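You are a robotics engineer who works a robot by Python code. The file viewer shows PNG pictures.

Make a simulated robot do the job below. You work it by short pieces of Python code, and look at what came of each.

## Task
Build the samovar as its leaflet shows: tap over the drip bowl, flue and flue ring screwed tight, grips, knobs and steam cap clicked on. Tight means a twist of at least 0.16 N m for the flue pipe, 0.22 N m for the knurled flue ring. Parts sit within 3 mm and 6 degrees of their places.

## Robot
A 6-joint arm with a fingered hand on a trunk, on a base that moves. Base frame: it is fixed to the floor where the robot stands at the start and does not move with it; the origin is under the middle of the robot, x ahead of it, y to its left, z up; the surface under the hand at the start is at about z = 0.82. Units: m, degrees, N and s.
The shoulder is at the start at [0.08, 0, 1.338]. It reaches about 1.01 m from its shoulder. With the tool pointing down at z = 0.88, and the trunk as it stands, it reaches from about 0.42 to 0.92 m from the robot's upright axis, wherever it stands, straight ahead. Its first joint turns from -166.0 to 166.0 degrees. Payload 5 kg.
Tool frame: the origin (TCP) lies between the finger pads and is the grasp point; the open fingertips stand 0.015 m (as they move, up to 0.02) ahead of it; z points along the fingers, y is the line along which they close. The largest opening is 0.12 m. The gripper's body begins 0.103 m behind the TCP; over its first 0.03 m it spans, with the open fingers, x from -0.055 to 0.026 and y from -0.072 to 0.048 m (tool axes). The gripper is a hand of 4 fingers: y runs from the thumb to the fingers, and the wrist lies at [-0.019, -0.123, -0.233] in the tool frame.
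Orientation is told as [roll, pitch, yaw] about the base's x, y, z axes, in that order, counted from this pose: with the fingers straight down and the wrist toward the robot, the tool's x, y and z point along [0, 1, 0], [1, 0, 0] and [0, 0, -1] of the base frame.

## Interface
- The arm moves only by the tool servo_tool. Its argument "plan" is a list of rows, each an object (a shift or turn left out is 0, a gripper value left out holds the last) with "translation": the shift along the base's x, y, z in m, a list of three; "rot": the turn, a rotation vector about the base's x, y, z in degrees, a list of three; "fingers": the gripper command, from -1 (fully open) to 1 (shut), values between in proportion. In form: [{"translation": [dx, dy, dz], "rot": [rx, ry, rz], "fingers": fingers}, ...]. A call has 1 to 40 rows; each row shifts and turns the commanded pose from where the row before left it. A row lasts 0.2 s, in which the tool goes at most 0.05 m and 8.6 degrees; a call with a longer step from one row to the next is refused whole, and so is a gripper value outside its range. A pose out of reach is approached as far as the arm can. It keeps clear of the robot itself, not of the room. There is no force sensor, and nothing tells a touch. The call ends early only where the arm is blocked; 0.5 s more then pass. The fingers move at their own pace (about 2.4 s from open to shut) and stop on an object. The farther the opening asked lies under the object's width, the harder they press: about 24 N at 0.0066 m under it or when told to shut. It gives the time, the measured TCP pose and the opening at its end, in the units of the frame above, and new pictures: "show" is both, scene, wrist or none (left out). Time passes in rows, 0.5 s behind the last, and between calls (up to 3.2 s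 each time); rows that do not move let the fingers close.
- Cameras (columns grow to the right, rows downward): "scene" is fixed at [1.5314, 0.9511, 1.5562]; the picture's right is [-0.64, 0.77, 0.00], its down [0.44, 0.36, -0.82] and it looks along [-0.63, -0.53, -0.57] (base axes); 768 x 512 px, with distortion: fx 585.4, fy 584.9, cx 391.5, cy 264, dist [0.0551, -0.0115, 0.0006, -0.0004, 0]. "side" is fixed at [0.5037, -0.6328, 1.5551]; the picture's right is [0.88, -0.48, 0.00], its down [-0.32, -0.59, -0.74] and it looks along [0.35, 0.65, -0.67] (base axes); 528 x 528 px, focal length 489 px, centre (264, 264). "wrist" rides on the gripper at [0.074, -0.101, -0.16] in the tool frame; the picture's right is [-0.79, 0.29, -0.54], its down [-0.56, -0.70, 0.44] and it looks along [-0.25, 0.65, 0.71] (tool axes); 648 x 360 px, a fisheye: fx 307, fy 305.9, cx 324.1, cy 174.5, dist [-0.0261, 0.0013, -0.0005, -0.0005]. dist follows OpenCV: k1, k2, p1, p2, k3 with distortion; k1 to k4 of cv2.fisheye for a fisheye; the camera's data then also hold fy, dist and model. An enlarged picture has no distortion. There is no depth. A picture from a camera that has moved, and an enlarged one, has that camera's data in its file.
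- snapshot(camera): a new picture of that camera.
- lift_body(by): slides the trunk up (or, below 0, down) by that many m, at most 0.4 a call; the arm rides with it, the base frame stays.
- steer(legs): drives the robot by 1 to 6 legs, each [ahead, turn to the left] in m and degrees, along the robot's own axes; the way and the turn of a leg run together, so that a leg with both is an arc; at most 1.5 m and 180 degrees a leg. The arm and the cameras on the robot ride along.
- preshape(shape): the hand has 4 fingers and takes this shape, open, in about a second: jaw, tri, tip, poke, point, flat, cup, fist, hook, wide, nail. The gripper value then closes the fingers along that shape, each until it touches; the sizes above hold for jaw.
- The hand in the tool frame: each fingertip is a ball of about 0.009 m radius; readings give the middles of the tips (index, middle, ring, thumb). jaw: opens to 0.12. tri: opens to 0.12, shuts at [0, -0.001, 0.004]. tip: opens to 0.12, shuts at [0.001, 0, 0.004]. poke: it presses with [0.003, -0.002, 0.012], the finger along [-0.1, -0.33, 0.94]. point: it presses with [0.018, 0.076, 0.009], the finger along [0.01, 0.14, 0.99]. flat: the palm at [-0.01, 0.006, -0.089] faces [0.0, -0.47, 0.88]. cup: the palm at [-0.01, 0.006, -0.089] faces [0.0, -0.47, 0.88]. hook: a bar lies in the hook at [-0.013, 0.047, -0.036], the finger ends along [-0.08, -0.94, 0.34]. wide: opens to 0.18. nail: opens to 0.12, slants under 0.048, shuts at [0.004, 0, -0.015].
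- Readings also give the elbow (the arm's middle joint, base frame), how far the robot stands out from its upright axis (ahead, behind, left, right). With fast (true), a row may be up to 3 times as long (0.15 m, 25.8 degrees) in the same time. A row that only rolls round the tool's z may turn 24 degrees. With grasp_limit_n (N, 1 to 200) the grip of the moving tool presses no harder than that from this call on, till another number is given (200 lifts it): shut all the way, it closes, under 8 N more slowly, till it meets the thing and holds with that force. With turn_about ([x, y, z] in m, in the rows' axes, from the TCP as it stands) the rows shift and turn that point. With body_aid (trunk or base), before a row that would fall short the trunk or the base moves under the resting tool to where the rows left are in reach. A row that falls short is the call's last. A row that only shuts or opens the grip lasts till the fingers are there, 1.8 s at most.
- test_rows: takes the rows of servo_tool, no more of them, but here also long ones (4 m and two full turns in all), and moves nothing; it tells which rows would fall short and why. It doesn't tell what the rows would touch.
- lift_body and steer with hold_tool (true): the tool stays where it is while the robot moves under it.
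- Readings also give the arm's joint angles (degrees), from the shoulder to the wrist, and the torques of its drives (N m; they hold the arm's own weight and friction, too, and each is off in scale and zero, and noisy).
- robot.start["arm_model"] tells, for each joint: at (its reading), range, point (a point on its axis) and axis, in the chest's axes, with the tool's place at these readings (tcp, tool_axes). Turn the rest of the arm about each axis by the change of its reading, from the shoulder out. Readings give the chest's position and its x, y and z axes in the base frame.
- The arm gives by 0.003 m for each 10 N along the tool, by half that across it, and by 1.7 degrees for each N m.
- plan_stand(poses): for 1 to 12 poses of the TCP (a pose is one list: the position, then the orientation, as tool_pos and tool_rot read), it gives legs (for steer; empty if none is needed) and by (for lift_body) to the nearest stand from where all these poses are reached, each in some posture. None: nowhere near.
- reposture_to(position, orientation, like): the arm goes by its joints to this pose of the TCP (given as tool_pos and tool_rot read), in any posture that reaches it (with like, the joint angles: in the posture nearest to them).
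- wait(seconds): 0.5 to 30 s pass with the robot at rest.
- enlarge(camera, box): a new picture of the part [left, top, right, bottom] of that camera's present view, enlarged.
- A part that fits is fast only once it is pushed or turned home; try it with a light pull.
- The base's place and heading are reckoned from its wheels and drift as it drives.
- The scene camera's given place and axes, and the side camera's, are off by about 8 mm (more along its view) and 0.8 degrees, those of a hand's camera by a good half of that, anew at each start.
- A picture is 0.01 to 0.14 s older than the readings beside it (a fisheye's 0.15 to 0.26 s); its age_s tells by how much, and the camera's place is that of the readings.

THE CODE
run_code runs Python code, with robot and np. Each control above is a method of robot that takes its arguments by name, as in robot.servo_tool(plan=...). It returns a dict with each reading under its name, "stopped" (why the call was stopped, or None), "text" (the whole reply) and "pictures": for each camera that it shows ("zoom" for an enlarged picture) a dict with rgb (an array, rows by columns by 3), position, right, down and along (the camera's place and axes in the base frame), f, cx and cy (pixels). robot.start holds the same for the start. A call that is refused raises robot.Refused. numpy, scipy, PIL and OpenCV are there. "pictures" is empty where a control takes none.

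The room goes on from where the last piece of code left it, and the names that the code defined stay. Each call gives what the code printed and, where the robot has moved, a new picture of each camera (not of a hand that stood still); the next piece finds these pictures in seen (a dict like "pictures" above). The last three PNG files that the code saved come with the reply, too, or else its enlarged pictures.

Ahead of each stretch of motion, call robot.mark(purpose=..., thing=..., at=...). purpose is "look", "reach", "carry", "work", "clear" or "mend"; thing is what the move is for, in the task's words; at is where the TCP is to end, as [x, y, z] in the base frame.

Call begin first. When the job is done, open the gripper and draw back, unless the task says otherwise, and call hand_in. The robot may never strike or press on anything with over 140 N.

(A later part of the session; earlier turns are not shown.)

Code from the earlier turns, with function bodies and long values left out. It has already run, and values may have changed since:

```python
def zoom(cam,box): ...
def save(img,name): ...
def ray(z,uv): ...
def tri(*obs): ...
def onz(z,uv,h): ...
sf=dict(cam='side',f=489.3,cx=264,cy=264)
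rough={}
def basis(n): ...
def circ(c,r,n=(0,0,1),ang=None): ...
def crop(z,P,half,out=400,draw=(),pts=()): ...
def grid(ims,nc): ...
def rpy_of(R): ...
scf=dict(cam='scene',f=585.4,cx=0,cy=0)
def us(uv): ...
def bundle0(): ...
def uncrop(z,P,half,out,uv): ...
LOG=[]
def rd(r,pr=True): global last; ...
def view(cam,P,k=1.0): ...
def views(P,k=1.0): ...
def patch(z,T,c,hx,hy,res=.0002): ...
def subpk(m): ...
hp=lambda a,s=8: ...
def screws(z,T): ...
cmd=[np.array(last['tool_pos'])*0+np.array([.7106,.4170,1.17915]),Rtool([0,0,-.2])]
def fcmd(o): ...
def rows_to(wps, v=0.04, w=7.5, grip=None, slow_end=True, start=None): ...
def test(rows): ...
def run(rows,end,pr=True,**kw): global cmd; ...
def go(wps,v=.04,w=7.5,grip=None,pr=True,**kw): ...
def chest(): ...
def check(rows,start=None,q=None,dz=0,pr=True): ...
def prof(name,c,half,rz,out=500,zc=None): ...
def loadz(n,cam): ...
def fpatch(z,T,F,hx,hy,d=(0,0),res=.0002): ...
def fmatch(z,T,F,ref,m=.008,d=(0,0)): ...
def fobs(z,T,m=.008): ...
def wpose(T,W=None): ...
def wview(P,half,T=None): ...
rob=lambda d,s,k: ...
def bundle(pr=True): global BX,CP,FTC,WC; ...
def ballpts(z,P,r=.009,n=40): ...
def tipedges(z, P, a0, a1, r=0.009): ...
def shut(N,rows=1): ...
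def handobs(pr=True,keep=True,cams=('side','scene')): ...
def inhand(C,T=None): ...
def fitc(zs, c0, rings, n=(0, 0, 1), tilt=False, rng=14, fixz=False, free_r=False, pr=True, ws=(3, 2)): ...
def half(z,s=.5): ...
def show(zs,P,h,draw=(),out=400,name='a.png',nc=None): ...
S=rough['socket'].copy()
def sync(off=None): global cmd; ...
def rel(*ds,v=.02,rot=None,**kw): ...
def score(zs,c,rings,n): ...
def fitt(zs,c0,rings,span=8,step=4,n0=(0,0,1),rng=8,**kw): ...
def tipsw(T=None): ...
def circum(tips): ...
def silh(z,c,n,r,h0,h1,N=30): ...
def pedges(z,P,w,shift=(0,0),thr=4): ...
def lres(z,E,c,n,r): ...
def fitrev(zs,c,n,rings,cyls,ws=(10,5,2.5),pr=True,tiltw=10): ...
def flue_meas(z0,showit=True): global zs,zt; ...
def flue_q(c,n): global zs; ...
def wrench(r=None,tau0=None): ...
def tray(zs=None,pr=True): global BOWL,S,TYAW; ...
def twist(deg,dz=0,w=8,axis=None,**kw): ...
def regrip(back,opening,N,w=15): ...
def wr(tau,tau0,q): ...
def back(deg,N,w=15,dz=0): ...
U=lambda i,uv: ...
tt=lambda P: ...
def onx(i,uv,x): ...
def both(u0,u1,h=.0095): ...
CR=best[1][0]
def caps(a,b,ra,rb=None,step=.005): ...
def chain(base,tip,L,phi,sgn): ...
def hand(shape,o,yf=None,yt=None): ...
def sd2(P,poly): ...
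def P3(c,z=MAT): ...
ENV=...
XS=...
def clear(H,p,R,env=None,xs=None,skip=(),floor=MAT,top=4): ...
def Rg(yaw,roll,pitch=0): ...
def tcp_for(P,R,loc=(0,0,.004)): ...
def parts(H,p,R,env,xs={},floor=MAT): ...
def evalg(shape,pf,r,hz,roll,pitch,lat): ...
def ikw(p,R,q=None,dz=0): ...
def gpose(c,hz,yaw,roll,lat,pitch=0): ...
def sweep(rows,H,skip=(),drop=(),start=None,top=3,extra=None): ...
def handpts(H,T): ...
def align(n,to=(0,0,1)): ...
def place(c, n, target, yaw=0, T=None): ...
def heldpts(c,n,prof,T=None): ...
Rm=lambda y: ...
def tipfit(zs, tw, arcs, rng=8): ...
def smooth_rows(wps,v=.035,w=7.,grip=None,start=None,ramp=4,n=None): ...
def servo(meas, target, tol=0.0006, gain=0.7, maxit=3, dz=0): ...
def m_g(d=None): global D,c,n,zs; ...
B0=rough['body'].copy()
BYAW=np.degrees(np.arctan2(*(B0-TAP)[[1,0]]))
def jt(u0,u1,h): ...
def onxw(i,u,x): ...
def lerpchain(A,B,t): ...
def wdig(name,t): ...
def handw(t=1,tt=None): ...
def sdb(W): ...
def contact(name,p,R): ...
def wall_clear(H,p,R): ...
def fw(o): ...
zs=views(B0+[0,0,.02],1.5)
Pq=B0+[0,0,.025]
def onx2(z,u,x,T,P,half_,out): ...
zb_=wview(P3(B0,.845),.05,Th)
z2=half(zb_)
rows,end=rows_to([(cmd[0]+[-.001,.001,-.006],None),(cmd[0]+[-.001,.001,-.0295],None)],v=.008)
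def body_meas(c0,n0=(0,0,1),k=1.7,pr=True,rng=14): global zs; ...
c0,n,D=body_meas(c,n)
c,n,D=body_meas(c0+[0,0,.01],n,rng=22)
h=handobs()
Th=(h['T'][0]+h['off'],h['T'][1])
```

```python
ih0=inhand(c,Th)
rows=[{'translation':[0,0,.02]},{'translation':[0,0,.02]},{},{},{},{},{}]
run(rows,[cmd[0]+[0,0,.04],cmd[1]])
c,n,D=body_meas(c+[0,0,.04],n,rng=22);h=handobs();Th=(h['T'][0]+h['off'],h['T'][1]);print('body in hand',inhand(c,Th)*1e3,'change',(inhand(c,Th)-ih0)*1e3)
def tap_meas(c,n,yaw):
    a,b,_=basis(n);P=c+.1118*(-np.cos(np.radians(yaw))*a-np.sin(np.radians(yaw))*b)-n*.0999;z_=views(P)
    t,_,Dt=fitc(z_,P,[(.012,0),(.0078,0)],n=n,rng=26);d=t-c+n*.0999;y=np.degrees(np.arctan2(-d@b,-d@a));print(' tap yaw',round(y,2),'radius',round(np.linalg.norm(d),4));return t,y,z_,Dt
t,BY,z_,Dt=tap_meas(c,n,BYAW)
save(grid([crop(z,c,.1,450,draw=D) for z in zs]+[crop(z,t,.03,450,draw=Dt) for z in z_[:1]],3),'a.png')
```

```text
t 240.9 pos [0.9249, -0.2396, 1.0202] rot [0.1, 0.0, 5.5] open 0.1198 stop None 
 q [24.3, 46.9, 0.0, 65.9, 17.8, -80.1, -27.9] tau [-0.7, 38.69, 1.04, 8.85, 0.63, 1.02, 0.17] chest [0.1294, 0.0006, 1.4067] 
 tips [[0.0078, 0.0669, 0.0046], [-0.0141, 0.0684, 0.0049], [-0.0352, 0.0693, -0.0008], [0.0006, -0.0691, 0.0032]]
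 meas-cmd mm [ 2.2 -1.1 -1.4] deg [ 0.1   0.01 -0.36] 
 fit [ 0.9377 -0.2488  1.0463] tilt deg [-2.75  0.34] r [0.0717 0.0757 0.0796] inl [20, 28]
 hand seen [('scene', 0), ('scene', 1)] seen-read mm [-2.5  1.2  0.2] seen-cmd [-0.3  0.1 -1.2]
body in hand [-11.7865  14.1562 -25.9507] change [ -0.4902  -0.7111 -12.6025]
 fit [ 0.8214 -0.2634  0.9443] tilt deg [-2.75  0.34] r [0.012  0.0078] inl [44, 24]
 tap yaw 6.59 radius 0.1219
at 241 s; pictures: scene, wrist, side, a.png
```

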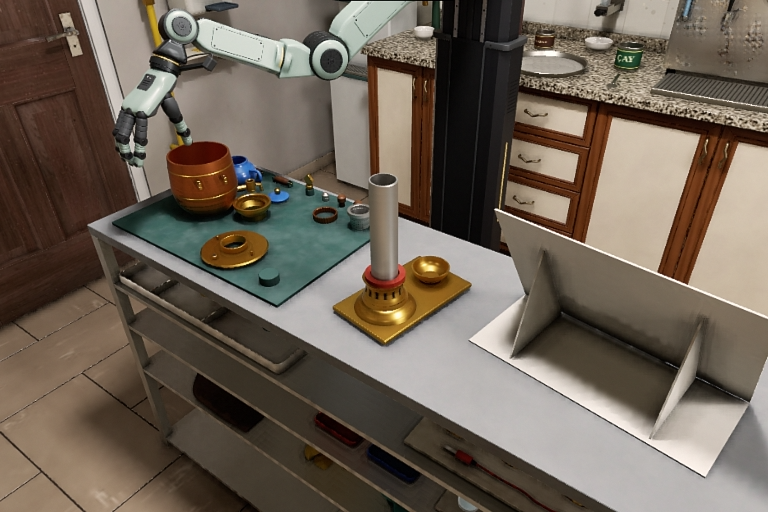

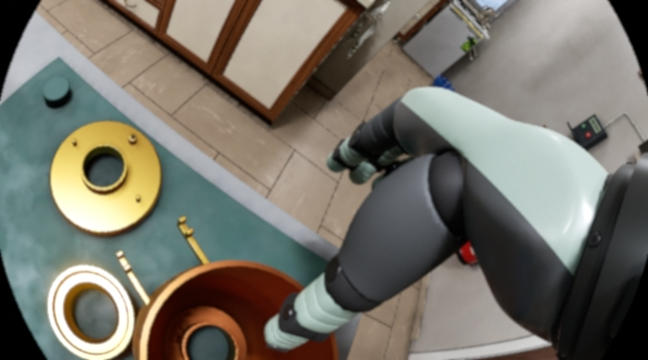

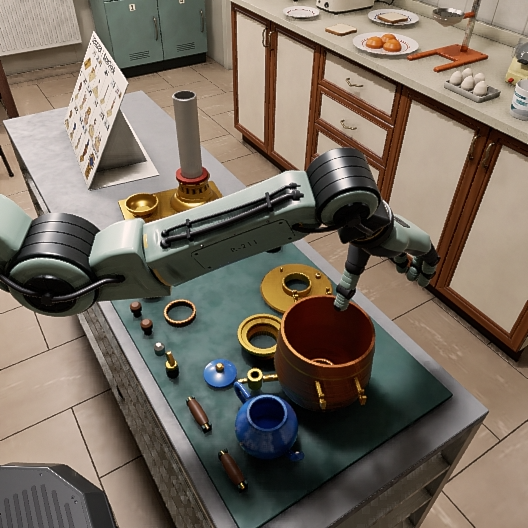

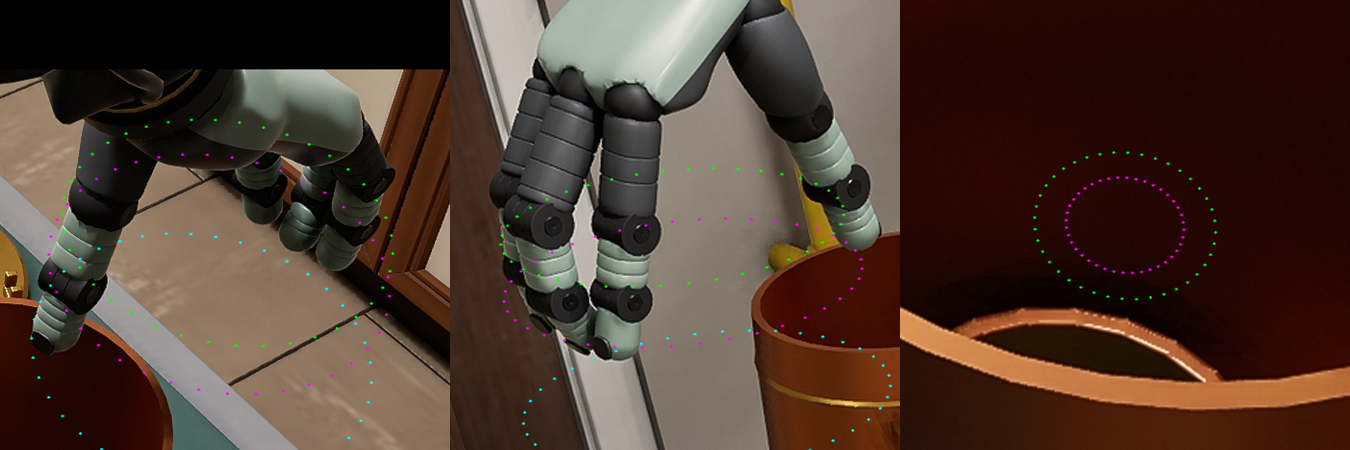

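```python
b0,e=tri((sf,(328,330)),(scf,us((199,153))));print(b0,e)
B0,n,D=body_meas(b0,rng=26);
t0=onz(sf,(255,376),B0[2]-.0999);z_=views(t0);TAP,_,Dt=fitc(z_[:1],t0,[(.012,0),(.0078,0)],rng=14,fixz=True);BYAW=np.degrees(np.arctan2(*(B0-TAP)[[1,0]]));print('body yaw',BYAW,np.linalg.norm((B0-TAP)[:2]))
tp0=onz(sf,(267,412),.9032);z3=[view('side',tp0,1.1)];TP,ntp,Dp=fitc(z3,tp0,[(.0299,0),(.0263,0)],rng=20,fixz=True,tilt=True);print('teapot moved',(TP-rough['teapot'])*1e3)
z4=views(CR);CR2,ncr,Dc=fitc(z4,CR,[(.0459,0)],rng=24,tilt=True);print('crown moved',(CR2-CR)*1e3)
za2=zoom('side',[185,290,395,500]);sa2=zoom('scene',[155,130,325,243])
```

```text
[ 0.8286 -0.2508  0.9782] 0.0011270146091479812
 fit [ 0.8306 -0.2494  0.979 ] tilt deg [-0.05 -0.02] r [0.0717 0.0757 0.0796] inl [159, 124]
 fit [ 0.7265 -0.209   0.8791] tilt deg [-0. -0.] r [0.012  0.0078] inl [228]
body yaw -21.190816435965317 0.11168363974388834
 fit [ 0.7026 -0.2909  0.9032] tilt deg [-0.08 -0.09] r [0.0299 0.0263] inl [225]
teapot moved [-14.4979  -5.4714   0.035 ]
 fit [ 0.7853 -0.1308  0.8691] tilt deg [-0.06 -0.05] r [0.0459] inl [88, 116]
crown moved [ 0.5305 -0.0386 -0.0197]
at 241 s; pictures: 498_zoom.png, 499_zoom.png, 500_zoom.png
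```

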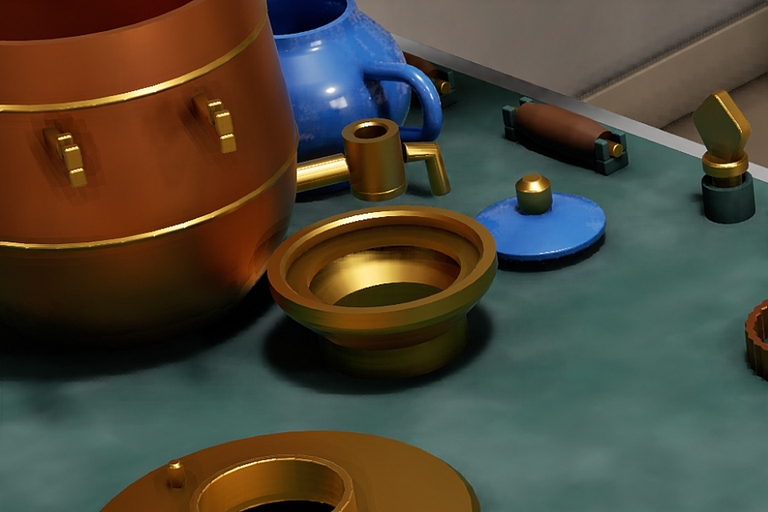

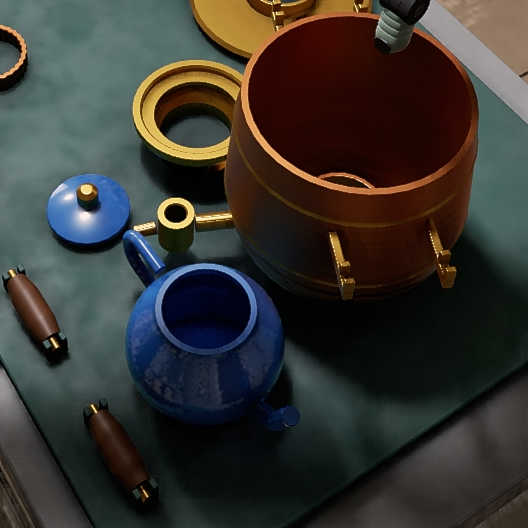

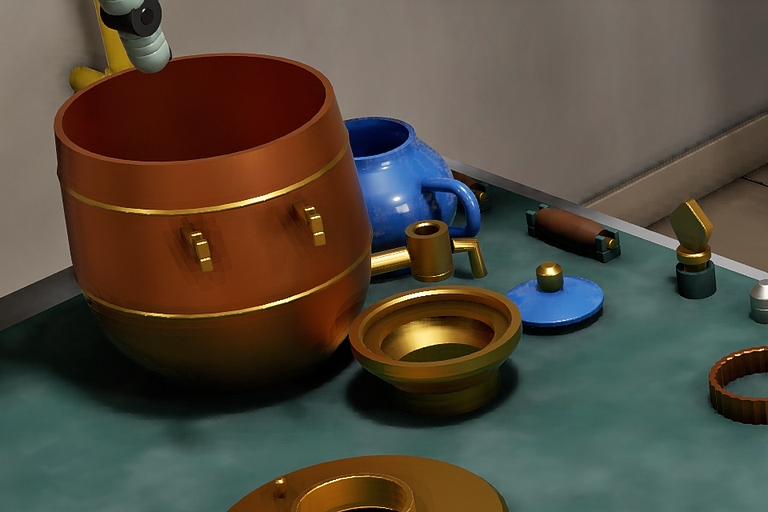

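```python
ENV['body']=('body',P3(B0));ENV['teapot']=('teapot',P3(TP));XS.pop('forks')
R=Rg(-12,0,-3);G=B0+[0,0,-.027]+Rg(-12,0)@np.array([.014,-.002,0])
robot.mark(purpose='mend',thing='samovar body',at=[float(x) for x in G])
rows,end=smooth_rows([(G+[.02,0,.075],R),(G+[0,0,.062],R),(G+[0,0,.036],R)],v=.025)
for r_ in rows: r_['fingers']=fw(.046)
check(rows);sweep(rows,hand('jaw',.12),top=2);run([{'fingers':fw(.046)}][:0]+rows,end);h=handobs();Th=(h['T'][0]+h['off'],h['T'][1]);print('body in hand',inhand(B0,(Th[0]-[0,0,.036],Th[1]))*1e3)
zs=views(B0+[0,0,.02],1.5);show(zs,B0+[0,0,.02],.09,[handpts(hand('jaw',.046),Th)],450)
```

```text
9 rows; qmin [ 24.  28.  69.   8. -86. -27.] qmax [ 25.  46.  95.  17. -81. -10.] step 8.0 err 0.0 OK
 sweep [(-7.6, 'body', 'thT', 8), (91.4, 'teapot', 'thT', 8)]
t 243.7 pos [0.8316, -0.2374, 0.9878] rot [0.2, -3.3, -12.0] open 0.0462 stop None 
 q [25.0, 28.1, 0.0, 93.8, 8.6, -82.5, -11.1] tau [-0.05, 30.86, 0.7, 8.83, 0.33, 1.05, 0.13] chest [0.1298, 0.0005, 1.4067] 
 tips [[0.0067, 0.032, 0.0046], [-0.0142, 0.0322, 0.0047], [-0.0353, 0.0329, 0.0001], [-0.0001, -0.0328, 0.0038]]
 meas-cmd mm [ 0.  -2.1 -0.2] deg [ 0.13 -0.33  0.01] 
 hand seen [('side', 0), ('side', 1), ('scene', 0), ('scene', 1)] seen-read mm [-0.8  1.8 -0.1] seen-cmd [-0.8 -0.4 -0.4]
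body in hand [-13.3929   4.2606 -27.2133]
at 244 s; pictures: scene, wrist, side, a.png
```

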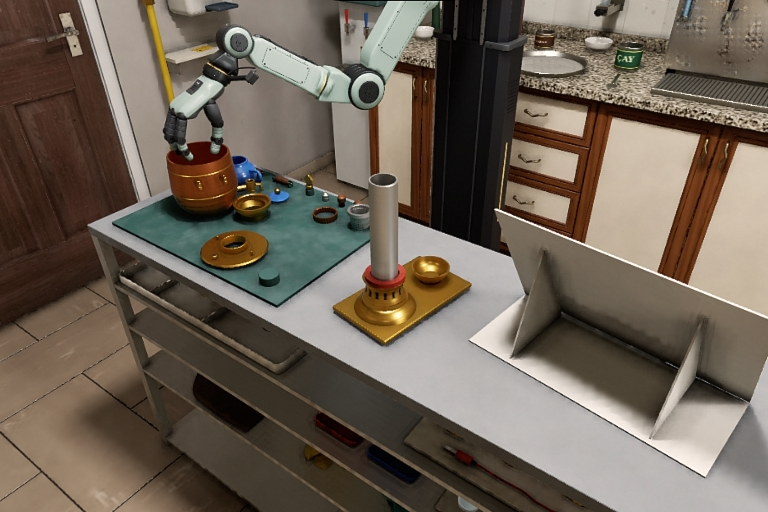

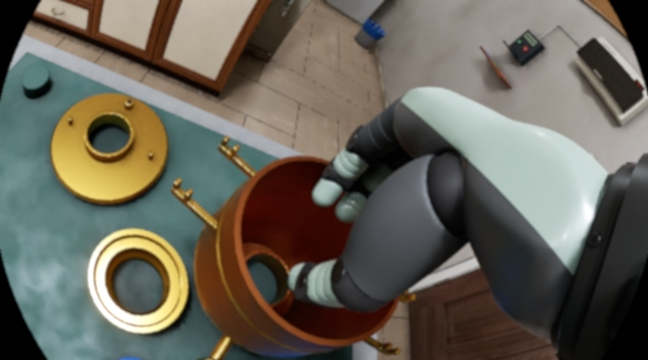

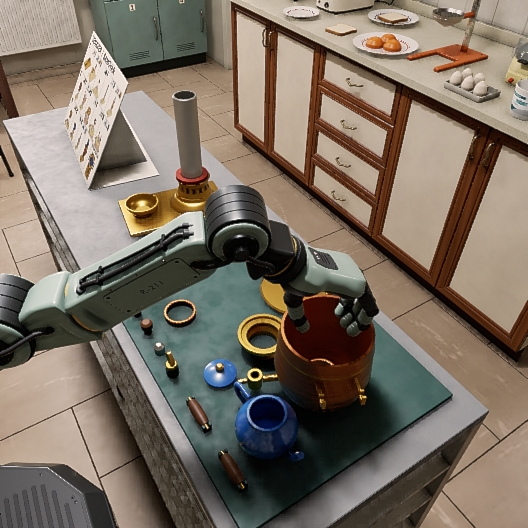

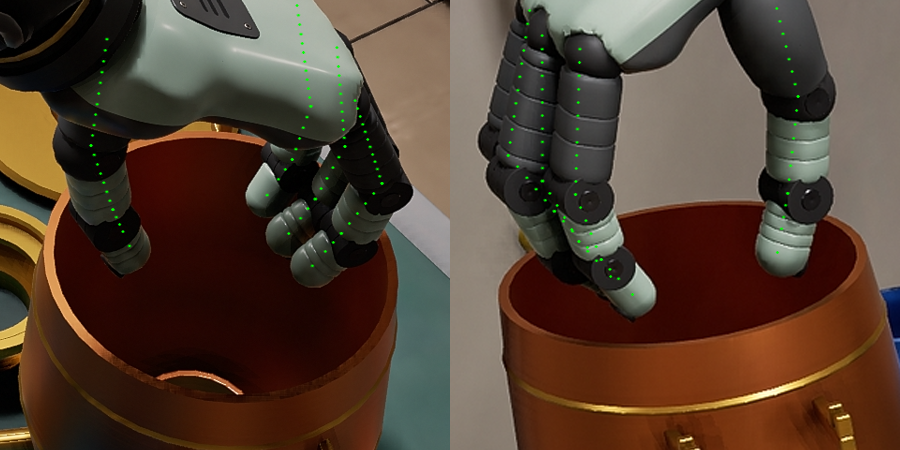

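```python
rel([0,0,-.037],v=.009,pr=False);tau_free=last['joint torques'];print(tau_free)
run([{'fingers':fw(.1)},{}],cmd)
c,n,D=body_meas(B0);h=handobs();Th=(h['T'][0]+h['off'],h['T'][1]);ih0=inhand(c,Th);print('body in hand',ih0*1e3,'force',wr(last['joint torques'],tau_free,last['joint angles'])[0])
ims=[crop(z,c,.09,450) for z in zs]
rel([0,0,-.009],v=.003)
c,n,D=body_meas(c);h=handobs(keep=False);Th=(h['T'][0]+h['off'],h['T'][1]);print('body in hand',inhand(c,Th)*1e3,'force',wr(last['joint torques'],tau_free,last['joint angles'])[0])
save(grid(ims+[crop(z,c,.09,450) for z in zs],2),'a.png')
```

```text
meas-cmd mm [ 0.3 -1.  -2.5] deg [ 0.13 -0.33  0.01] 
[-0.4, 30.13, 0.9, 8.76, 0.29, 1.17, 0.13]
t 247.6 pos [0.8315, -0.2362, 0.9484] rot [0.3, -2.6, -12.1] open 0.0916 stop None 
 q [25.0, 26.5, 0.0, 90.0, 8.7, -77.8, -11.7] tau [-0.88, 32.08, 0.92, 9.63, 0.6, 1.56, 0.11] chest [0.1299, 0.0004, 1.4067] 
 tips [[0.0076, 0.0459, 0.0062], [-0.0138, 0.0505, 0.0055], [-0.0353, 0.0544, 0.0002], [-0.0013, -0.041, 0.0061]]
 meas-cmd mm [-0.1 -0.9 -2.6] deg [ 0.38  0.33 -0.09] 
 fit [ 0.8336 -0.2509  0.9809] tilt deg [-0.24 -0.02] r [0.0717 0.0757 0.0796] inl [148, 104]
 hand seen [('side', 0), ('side', 1), ('scene', 0), ('scene', 1)] seen-read mm [-0.9  0.6  1. ] seen-cmd [-0.9 -0.4 -1.7]
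body in hand [-14.1433   7.5359 -31.275 ] force [1.1853 0.1211 2.111  0.0576 0.0774 0.1371]
t 249.1 pos [0.8329, -0.2379, 0.9478] rot [0.0, -4.5, -12.0] open 0.1119 stop None 
 q [24.9, 25.7, 0.0, 90.4, 8.8, -75.6, -12.1] tau [-0.52, 19.59, 1.15, 4.08, 0.02, -0.12, 0.07] chest [0.1282, -0.0004, 1.4066] 
 tips [[0.0073, 0.0595, 0.0051], [-0.0135, 0.0509, 0.0061], [-0.0339, 0.0547, 0.0014], [-0.0031, -0.0458, 0.0058]]
 meas-cmd mm [ 1.3 -2.6  5.8] deg [-0.31 -1.47 -0.  ] 
 fit [ 0.8342 -0.2509  0.979 ] tilt deg [-0.05 -0.01] r [0.0717 0.0757 0.0796] inl [152, 115]
 hand seen [('side', 0), ('side', 1), ('scene', 0), ('scene', 1)] seen-read mm [-0.1  2.4  1.5] seen-cmd [ 1.2 -0.3  7.3]
body in hand [-14.6765   6.9487 -29.2619] force [ -1.5706   1.1776 -13.3813  -0.1517  -0.9073  -0.1086]
at 249 s; pictures: scene, wrist, side, a.png
```

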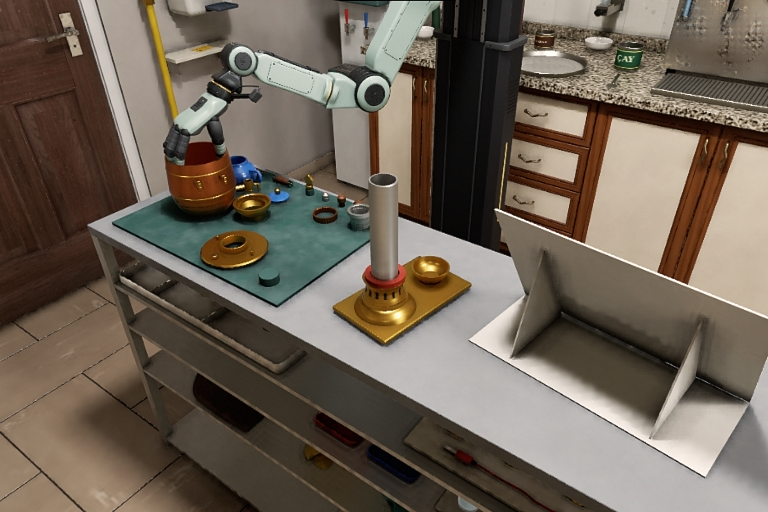

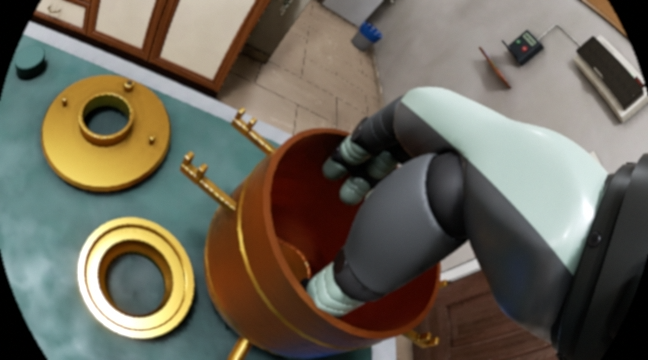

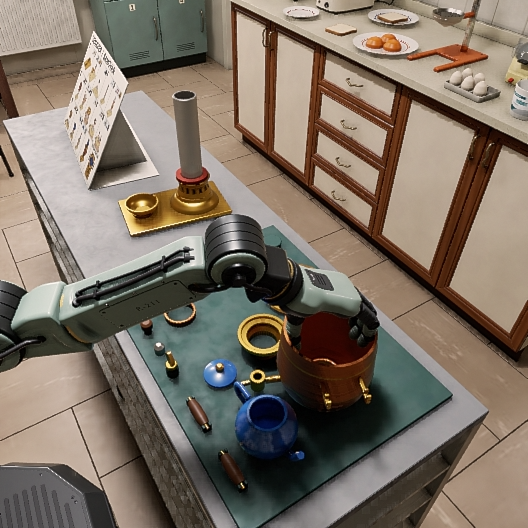

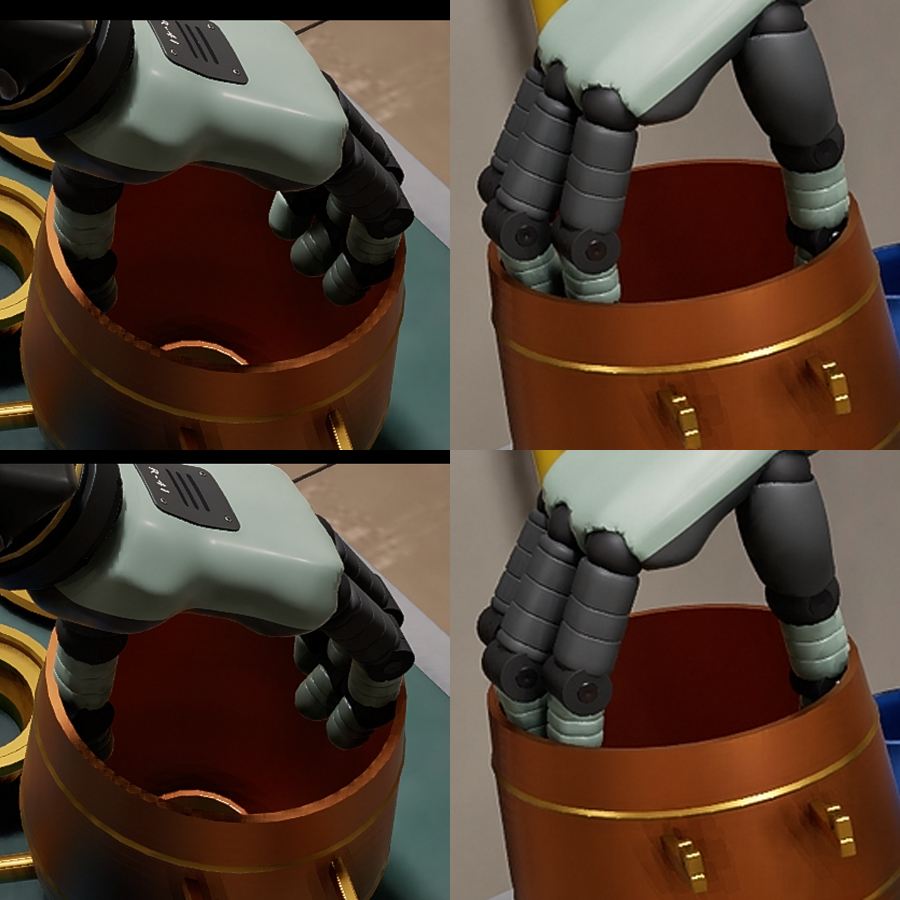

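```python
for k in range(3):
    r=rd(robot.wait(seconds=.5),False);print(r['opening'],r['fingertips'],r['joint torques'],r['tool_pos']);c,n,D=body_meas(c,k=1.7)
save(np.zeros((8,8,3)),'a.png')
```

```text
0.1151 [[0.0073, 0.0595, 0.0051], [-0.0147, 0.0551, 0.0062], [-0.0345, 0.0571, 0.0003], [0.0002, -0.0391, 0.0051]] [-0.27, 23.7, 0.96, 4.93, -0.27, 0.82, 0.03] [0.8313, -0.2359, 0.9483]
 fit [ 0.8346 -0.2506  0.9791] tilt deg [-0.06 -0.02] r [0.0717 0.0757 0.0796] inl [153, 121]
0.116 [[0.0073, 0.0595, 0.0051], [-0.0155, 0.0572, 0.0069], [-0.0362, 0.0602, 0.0012], [-0.0049, -0.0357, 0.0051]] [0.39, 24.12, 0.4, 5.26, -0.56, 1.0, -0.21] [0.8308, -0.2355, 0.9476]
 fit [ 0.8351 -0.2527  0.9807] tilt deg [-0.09 -0.11] r [0.0717 0.0757 0.0796] inl [148, 67]
0.1172 [[0.0073, 0.0595, 0.0051], [-0.0155, 0.0569, 0.005], [-0.0358, 0.0605, 0.0003], [-0.0074, -0.0341, 0.0034]] [0.11, 24.03, 1.03, 5.39, -0.67, 0.94, -0.32] [0.8309, -0.2356, 0.9475]
 fit [ 0.8362 -0.2524  0.979 ] tilt deg [-0.04 -0.02] r [0.0717 0.0757 0.0796] inl [151, 118]
at 251 s; pictures: scene, wrist, side, a.png
```

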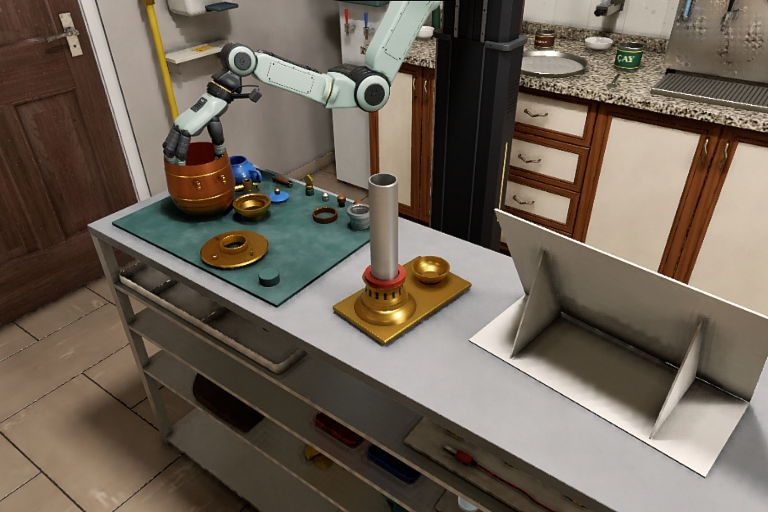

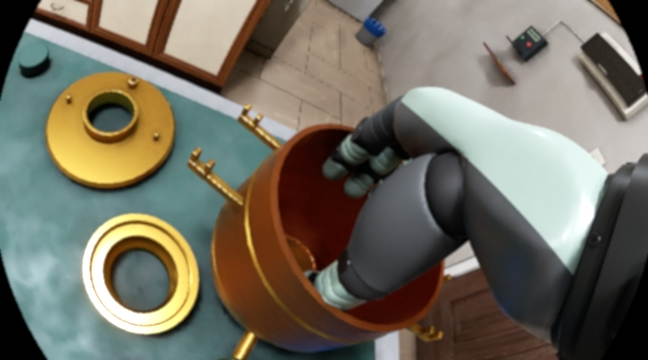

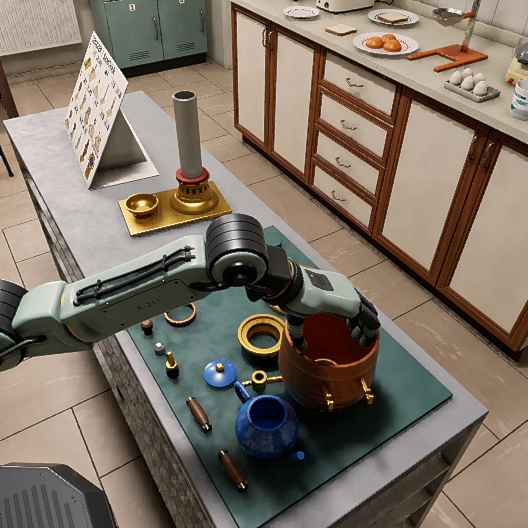

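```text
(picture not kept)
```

```python
def bstate(c0,n0=(0,0,1),rng=14):
    global c,n,D,Th
    c,n,D=body_meas(c0,n0,rng=rng);h=handobs(keep=False,pr=False);Th=(h['T'][0]+h['off'],h['T'][1])
    print('  in hand mm',np.round(inhand(c,Th)*1e3,1),'force',np.round(wr(last['joint torques'],tau_free,last['joint angles'])[0],1),'open',last['opening'],last['fingertips'])
run([{'fingers':fw(.088)},{},{}],cmd,pr=False);bstate(c)
rel([0,0,-.007],v=.003,pr=False);bstate(c)
rd(robot.wait(seconds=1),False);bstate(c)
show(zs,c,.09,[],450)
```

```text
meas-cmd mm [-1.5 -0.8  5.5] deg [-0.03 -0.61 -0.19] 
 fit [ 0.8364 -0.2526  0.979 ] tilt deg [-0.04 -0.03] r [0.0717 0.0757 0.0796] inl [152, 118]
  in hand mm [-15.7  11.1 -30.6] force [ 1.4 -0.9 -9.8 -0.1 -0.4  0. ] open 0.1171 [[0.0073, 0.0595, 0.0051], [-0.0137, 0.0566, 0.0058], [-0.036, 0.059, 0.0008], [-0.0058, -0.0348, 0.0039]]
 meas-cmd mm [-1.6 -0.9 12.4] deg [-0.13 -0.59 -0.3 ] 
 fit [ 0.8364 -0.2526  0.979 ] tilt deg [-0.04 -0.02] r [0.0717 0.0757 0.0796] inl [151, 114]
  in hand mm [-15.6  11.1 -30.6] force [  0.3   0.7 -20.8  -0.6  -1.5  -0.1] open 0.1182 [[0.0073, 0.0595, 0.0051], [-0.0137, 0.0566, 0.0058], [-0.0374, 0.0607, 0.0009], [-0.0059, -0.0336, 0.0036]]
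 fit [ 0.8364 -0.2526  0.979 ] tilt deg [-0.04 -0.02] r [0.0717 0.0757 0.0796] inl [151, 113]
  in hand mm [-15.5  11.1 -30.7] force [  0.4   0.2 -20.3  -0.5  -1.3   0.1] open 0.1184 [[0.0073, 0.0595, 0.0051], [-0.0137, 0.0566, 0.0058], [-0.0357, 0.0589, -0.0009], [-0.0059, -0.0336, 0.0036]]
at 258 s; pictures: scene, wrist, side, a.png
```

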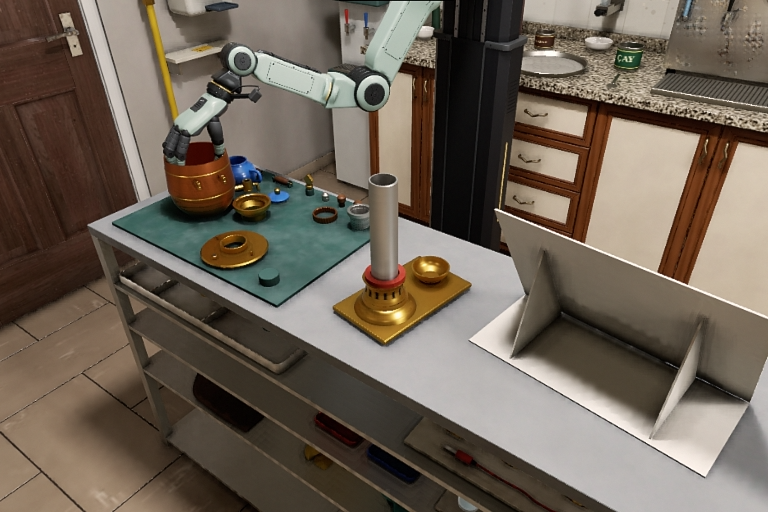

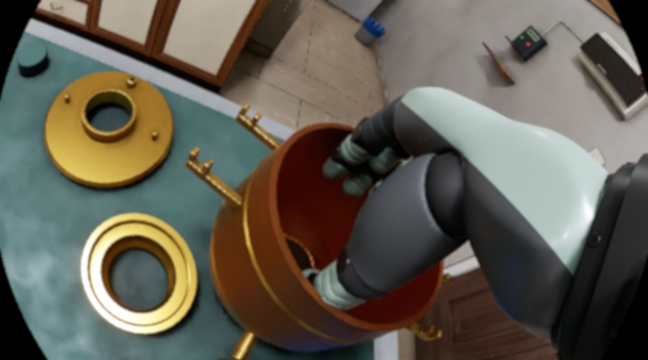

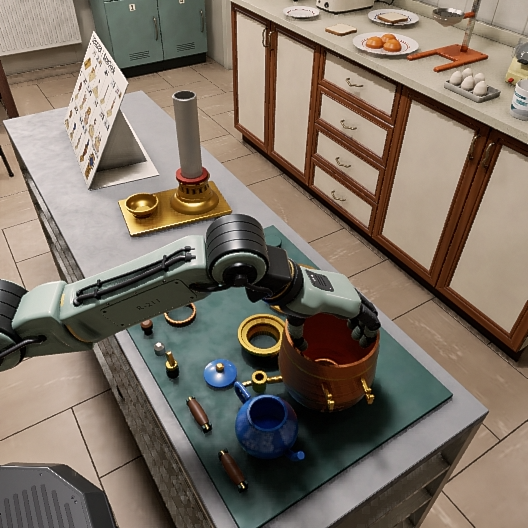

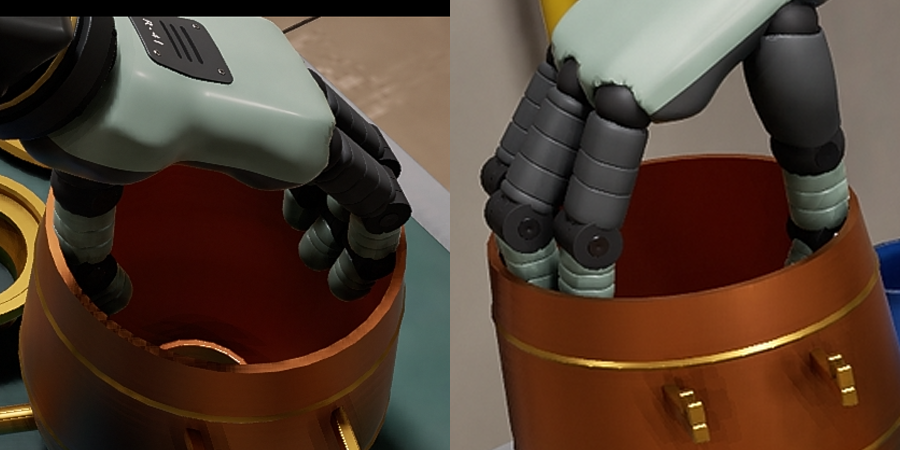

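```python
rel([0,0,.013],v=.005,pr=False)
run([{'fingers':fw(.03)},{},{}],cmd,grasp_limit_n=200);bstate(c);save(np.zeros((8,8,3)),'a.png')
```

```text
meas-cmd mm [-1.6 -0.5 -0.4] deg [ 0.07 -0.63 -0.29] 
t 264.9 pos [0.83, -0.236, 0.9476] rot [0.3, -3.6, -12.3] open 0.1175 stop None 
 q [24.9, 25.8, 0.0, 90.5, 8.8, -76.6, -11.7] tau [-0.87, 29.51, 0.61, 9.35, 0.58, 0.99, 0.02] chest [0.1297, 0.0001, 1.4058] 
 tips [[0.0073, 0.0595, 0.0051], [-0.0137, 0.0566, 0.0058], [-0.0364, 0.0594, -0.0003], [-0.0063, -0.0353, 0.0045]]
 meas-cmd mm [-1.6 -0.7 -0.4] deg [ 0.17 -0.65 -0.28] 
 fit [ 0.8364 -0.2524  0.9791] tilt deg [-0.   -0.01] r [0.0717 0.0757 0.0796] inl [155, 119]
  in hand mm [-15.5  11.1 -30.6] force [-1.9  1.2  0.9 -0.1 -0.2  0.2] open 0.1175 [[0.0073, 0.0595, 0.0051], [-0.0137, 0.0566, 0.0058], [-0.0364, 0.0594, -0.0003], [-0.0063, -0.0353, 0.0045]]
at 265 s; pictures: scene, wrist, side, a.png
```

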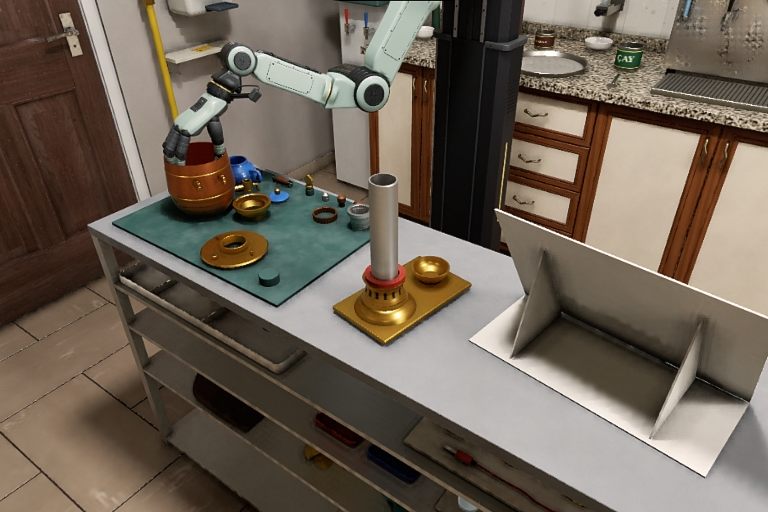

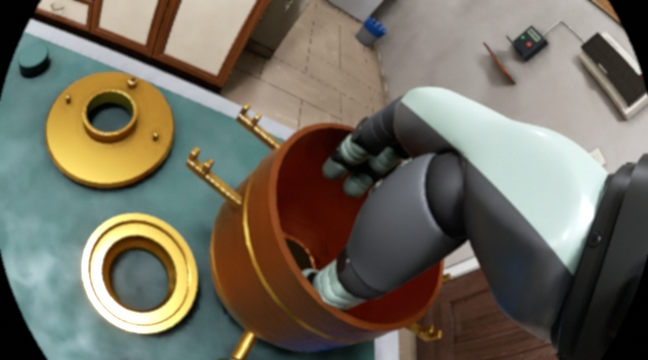

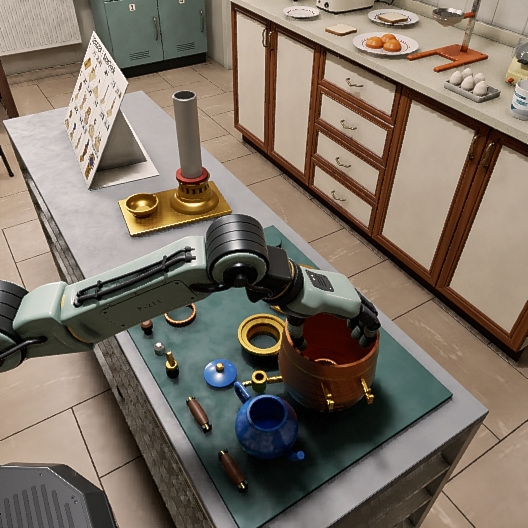

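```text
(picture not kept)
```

```python
import inspect
print({k:v for k,v in last.items() if k not in('pictures','text')})
print(cmd, rpy_of(cmd[1]))
for l in LOG[-12:]:
    print({k:(np.round(v,4).tolist() if k in('tool_pos','tool_rot','opening','fingertips','time') else None) for k,v in l.items() if k in('tool_pos','tool_rot','opening','fingertips','time')})
zs=views(np.array([.8364,-.2524,.96]),2.2)
w=robot.snapshot(camera='wrist')['pictures']['wrist']
show(zs,np.array([.8364,-.2524,.95]),.15,out=640)
save(w['rgb'],'w.png')
```

```text
{'stopped': None, 't': 264.9, 'tool_pos': [0.83, -0.236, 0.9476], 'tool_rot': [0.3, -3.6, -12.3], 'opening': 0.1175, 'shape': 'wide', 'fingertips': [[0.0073, 0.0595, 0.0051], [-0.0137, 0.0566, 0.0058], [-0.0364, 0.0594, -0.0003], [-0.0063, -0.0353, 0.0045]], 'joint angles': [24.9, 25.8, 0.0, 90.5, 8.8, -76.6, -11.7], 'joint torques': [-0.87, 29.51, 0.61, 9.35, 0.58, 0.99, 0.02], 'elbow': [0.403, -0.0888, 1.0572], "joints allow a turn about the tool's z of": [130.0, -90.0], 'trunk travel left (down, up)': [-0.687, 0.153], 'robot x, y, heading': [0.1305, -0.001, -0.3], 'stands out': [0.786, 0.296, 0.338, 0.338], 'chest position': [0.1297, 0.0001, 1.4058], 'chest axes': [[1.0, -0.0032, 0.0], [0.0032, 1.0, 0.0002], [0.0, -0.0002, 1.0]]}
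[array([ 0.8316, -0.2353,  0.948 ]), array([[ 0.2079,  0.9768,  0.0512],
       [ 0.9781, -0.2076, -0.0109],
       [ 0.    ,  0.0523, -0.9986]])] [  0.  -3. -12.]
{'tool_pos': [0.8316, -0.2374, 0.9878], 'tool_rot': [0.2, -3.3, -12.0], 'opening': 0.0462, 'fingertips': [[0.0067, 0.032, 0.0046], [-0.0142, 0.0322, 0.0047], [-0.0353, 0.0329, 0.0001], [-0.0001, -0.0328, 0.0038]]}
{'tool_pos': [0.8319, -0.2363, 0.9485], 'tool_rot': [0.2, -3.3, -12.0], 'opening': 0.0462, 'fingertips': [[0.0067, 0.032, 0.0046], [-0.0142, 0.0322, 0.0047], [-0.0353, 0.0329, 0.0001], [-0.0001, -0.0328, 0.0038]]}
{'tool_pos': [0.8315, -0.2362, 0.9484], 'tool_rot': [0.3, -2.6, -12.1], 'opening': 0.0916, 'fingertips': [[0.0076, 0.0459, 0.0062], [-0.0138, 0.0505, 0.0055], [-0.0353, 0.0544, 0.0002], [-0.0013, -0.041, 0.0061]]}
{'tool_pos': [0.8329, -0.2379, 0.9478], 'tool_rot': [0.0, -4.5, -12.0], 'opening': 0.1119, 'fingertips': [[0.0073, 0.0595, 0.0051], [-0.0135, 0.0509, 0.0061], [-0.0339, 0.0547, 0.0014], [-0.0031, -0.0458, 0.0058]]}
{'tool_pos': [0.8313, -0.2359, 0.9483], 'tool_rot': [0.0, -4.0, -12.2], 'opening': 0.1151, 'fingertips': [[0.0073, 0.0595, 0.0051], [-0.0147, 0.0551, 0.0062], [-0.0345, 0.0571, 0.0003], [0.0002, -0.0391, 0.0051]]}
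{'tool_pos': [0.8308, -0.2355, 0.9476], 'tool_rot': [0.2, -3.5, -12.3], 'opening': 0.116, 'fingertips': [[0.0073, 0.0595, 0.0051], [-0.0155, 0.0572, 0.0069], [-0.0362, 0.0602, 0.0012], [-0.0049, -0.0357, 0.0051]]}
{'tool_pos': [0.8309, -0.2356, 0.9475], 'tool_rot': [0.3, -3.6, -12.2], 'opening': 0.1172, 'fingertips': [[0.0073, 0.0595, 0.0051], [-0.0155, 0.0569, 0.005], [-0.0358, 0.0605, 0.0003], [-0.0074, -0.0341, 0.0034]]}
{'tool_pos': [0.8301, -0.2361, 0.9475], 'tool_rot': [0.1, -3.6, -12.2], 'opening': 0.1171, 'fingertips': [[0.0073, 0.0595, 0.0051], [-0.0137, 0.0566, 0.0058], [-0.036, 0.059, 0.0008], [-0.0058, -0.0348, 0.0039]]}
{'tool_pos': [0.83, -0.2362, 0.9474], 'tool_rot': [0.0, -3.6, -12.3], 'opening': 0.1182, 'fingertips': [[0.0073, 0.0595, 0.0051], [-0.0137, 0.0566, 0.0058], [-0.0374, 0.0607, 0.0009], [-0.0059, -0.0336, 0.0036]]}
{'tool_pos': [0.8301, -0.2363, 0.9474], 'tool_rot': [0.1, -3.6, -12.4], 'opening': 0.1184, 'fingertips': [[0.0073, 0.0595, 0.0051], [-0.0137, 0.0566, 0.0058], [-0.0357, 0.0589, -0.0009], [-0.0059, -0.0336, 0.0036]]}
{'tool_pos': [0.83, -0.2358, 0.9476], 'tool_rot': [0.2, -3.6, -12.3], 'opening': 0.1184, 'fingertips': [[0.0073, 0.0595, 0.0051], [-0.0137, 0.0566, 0.0058], [-0.0357, 0.0595, 0.0006], [-0.0059, -0.0336, 0.0036]]}
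{'tool_pos': [0.83, -0.236, 0.9476], 'tool_rot': [0.3, -3.6, -12.3], 'opening': 0.1175, 'fingertips': [[0.0073, 0.0595, 0.0051], [-0.0137, 0.0566, 0.0058], [-0.0364, 0.0594, -0.0003], [-0.0063, -0.0353, 0.0045]]}
at 265 s; pictures: a.png, w.png
```

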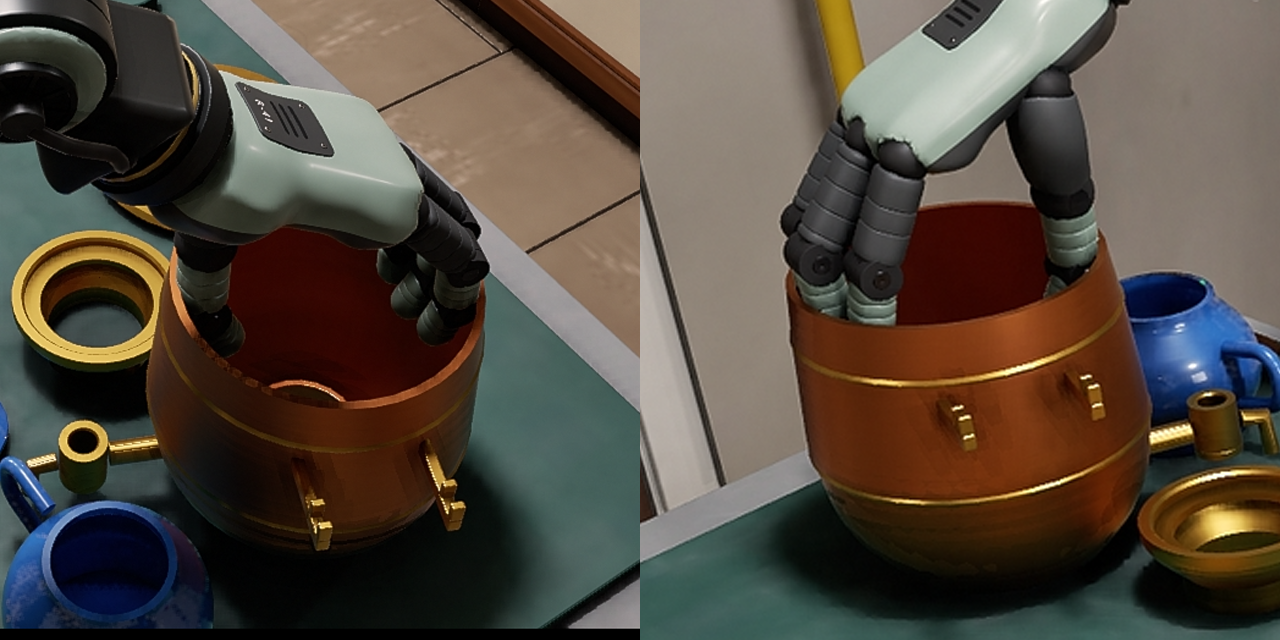

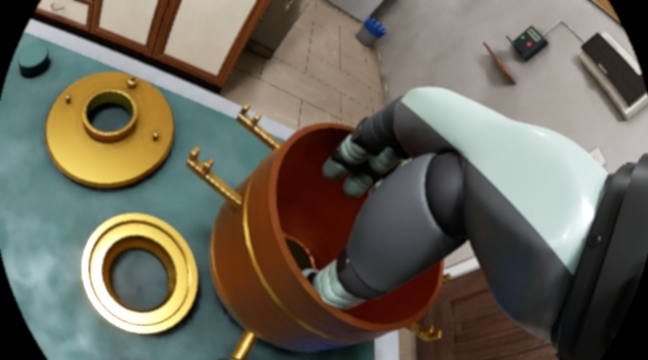

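```python
robot.mark(purpose='mend',thing='body',at=[0.83,-0.236,0.948])
r=run([{'fingers':1.0}],cmd,grasp_limit_n=200)
print(r['opening'],r['fingertips'],r['t'])
print(r['text'][:600])
```

```text
t 270.1 pos [0.83, -0.2358, 0.9476] rot [0.3, -3.5, -12.3] open 0.118 stop None 
 q [24.9, 25.8, 0.0, 90.5, 8.8, -76.6, -11.8] tau [-0.78, 30.45, 1.11, 8.36, 0.58, 0.88, 0.01] chest [0.1297, 0.0002, 1.4058] 
 tips [[0.0073, 0.0595, 0.0051], [-0.0137, 0.0566, 0.0058], [-0.0364, 0.0594, -0.0003], [-0.0063, -0.0353, 0.0045]]
 meas-cmd mm [-1.6 -0.5 -0.4] deg [ 0.19 -0.55 -0.28] 
0.118 [[0.0073, 0.0595, 0.0051], [-0.0137, 0.0566, 0.0058], [-0.0364, 0.0594, -0.0003], [-0.0063, -0.0353, 0.0045]] 270.1
t: 270.1
tool_pos: [0.83, -0.2358, 0.9476]
tool_rot: [0.3, -3.5, -12.3]
opening: 0.118
shape: wide
fingertips: [[0.0073, 0.0595, 0.0051], [-0.0137, 0.0566, 0.0058], [-0.0364, 0.0594, -0.0003], [-0.0063, -0.0353, 0.0045]]
joint angles: [24.9, 25.8, 0.0, 90.5, 8.8, -76.6, -11.8]
joint torques: [-0.78, 30.45, 1.11, 8.36, 0.58, 0.88, 0.01]
elbow: [0.403, -0.0888, 1.0572]
joints allow a turn about the tool's z of: [130.0, -90.0]
trunk travel left (down, up): [-0.687, 0.153]
robot x, y, heading: [0.1305, -0.001, -0.3]
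stands out: [0.786, 0.296, 0.338, 0.338]
chest position: [0.1297, 0.0002, 1.4058]
at 270 s; pictures: scene, wrist, side
```

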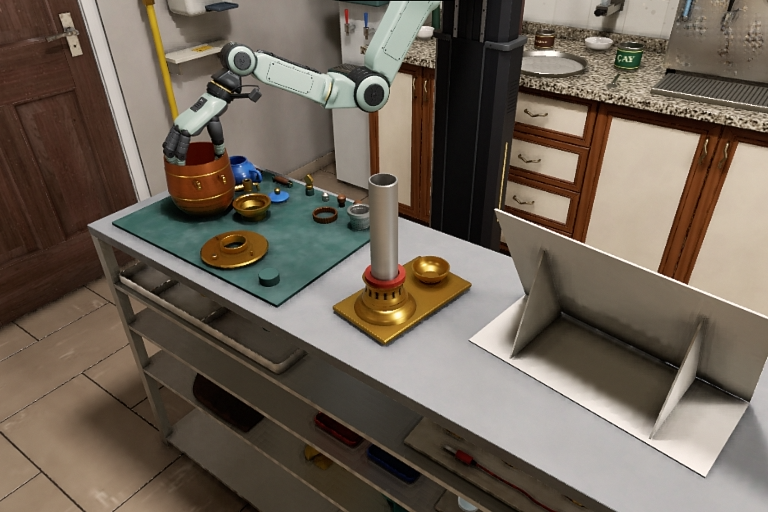

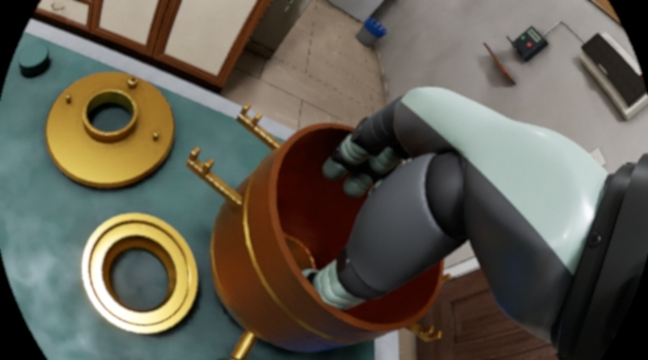

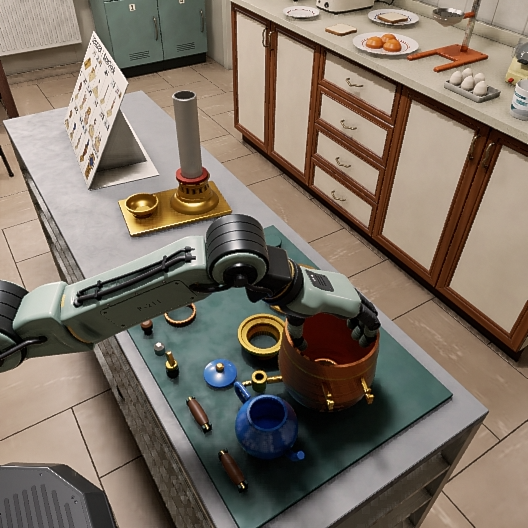

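```python
r=rd(robot.preshape(shape='fist'))
print(r['opening'],r['fingertips'])
zs=views(np.array([.8364,-.2524,.96]),2.2)
show(zs,np.array([.8364,-.2524,.95]),.15,out=640)
```

```text
t 271.7 pos [0.8295, -0.2345, 0.9477] rot [0.3, -3.2, -12.2] open 0.0001 stop None 
 q [24.8, 25.9, 0.0, 90.3, 8.6, -77.0, -11.7] tau [-0.05, 29.22, 0.79, 9.1, 0.45, 1.22, 0.09] chest [0.1296, -0.0003, 1.4068] 
 tips [[0.0082, -0.007, -0.0679], [-0.0121, -0.009, -0.0658], [-0.033, -0.0128, -0.0685], [0.0248, 0.0232, -0.0237]]
0.0001 [[0.0082, -0.007, -0.0679], [-0.0121, -0.009, -0.0658], [-0.033, -0.0128, -0.0685], [0.0248, 0.0232, -0.0237]]
at 272 s; pictures: scene, wrist, side, a.png
```

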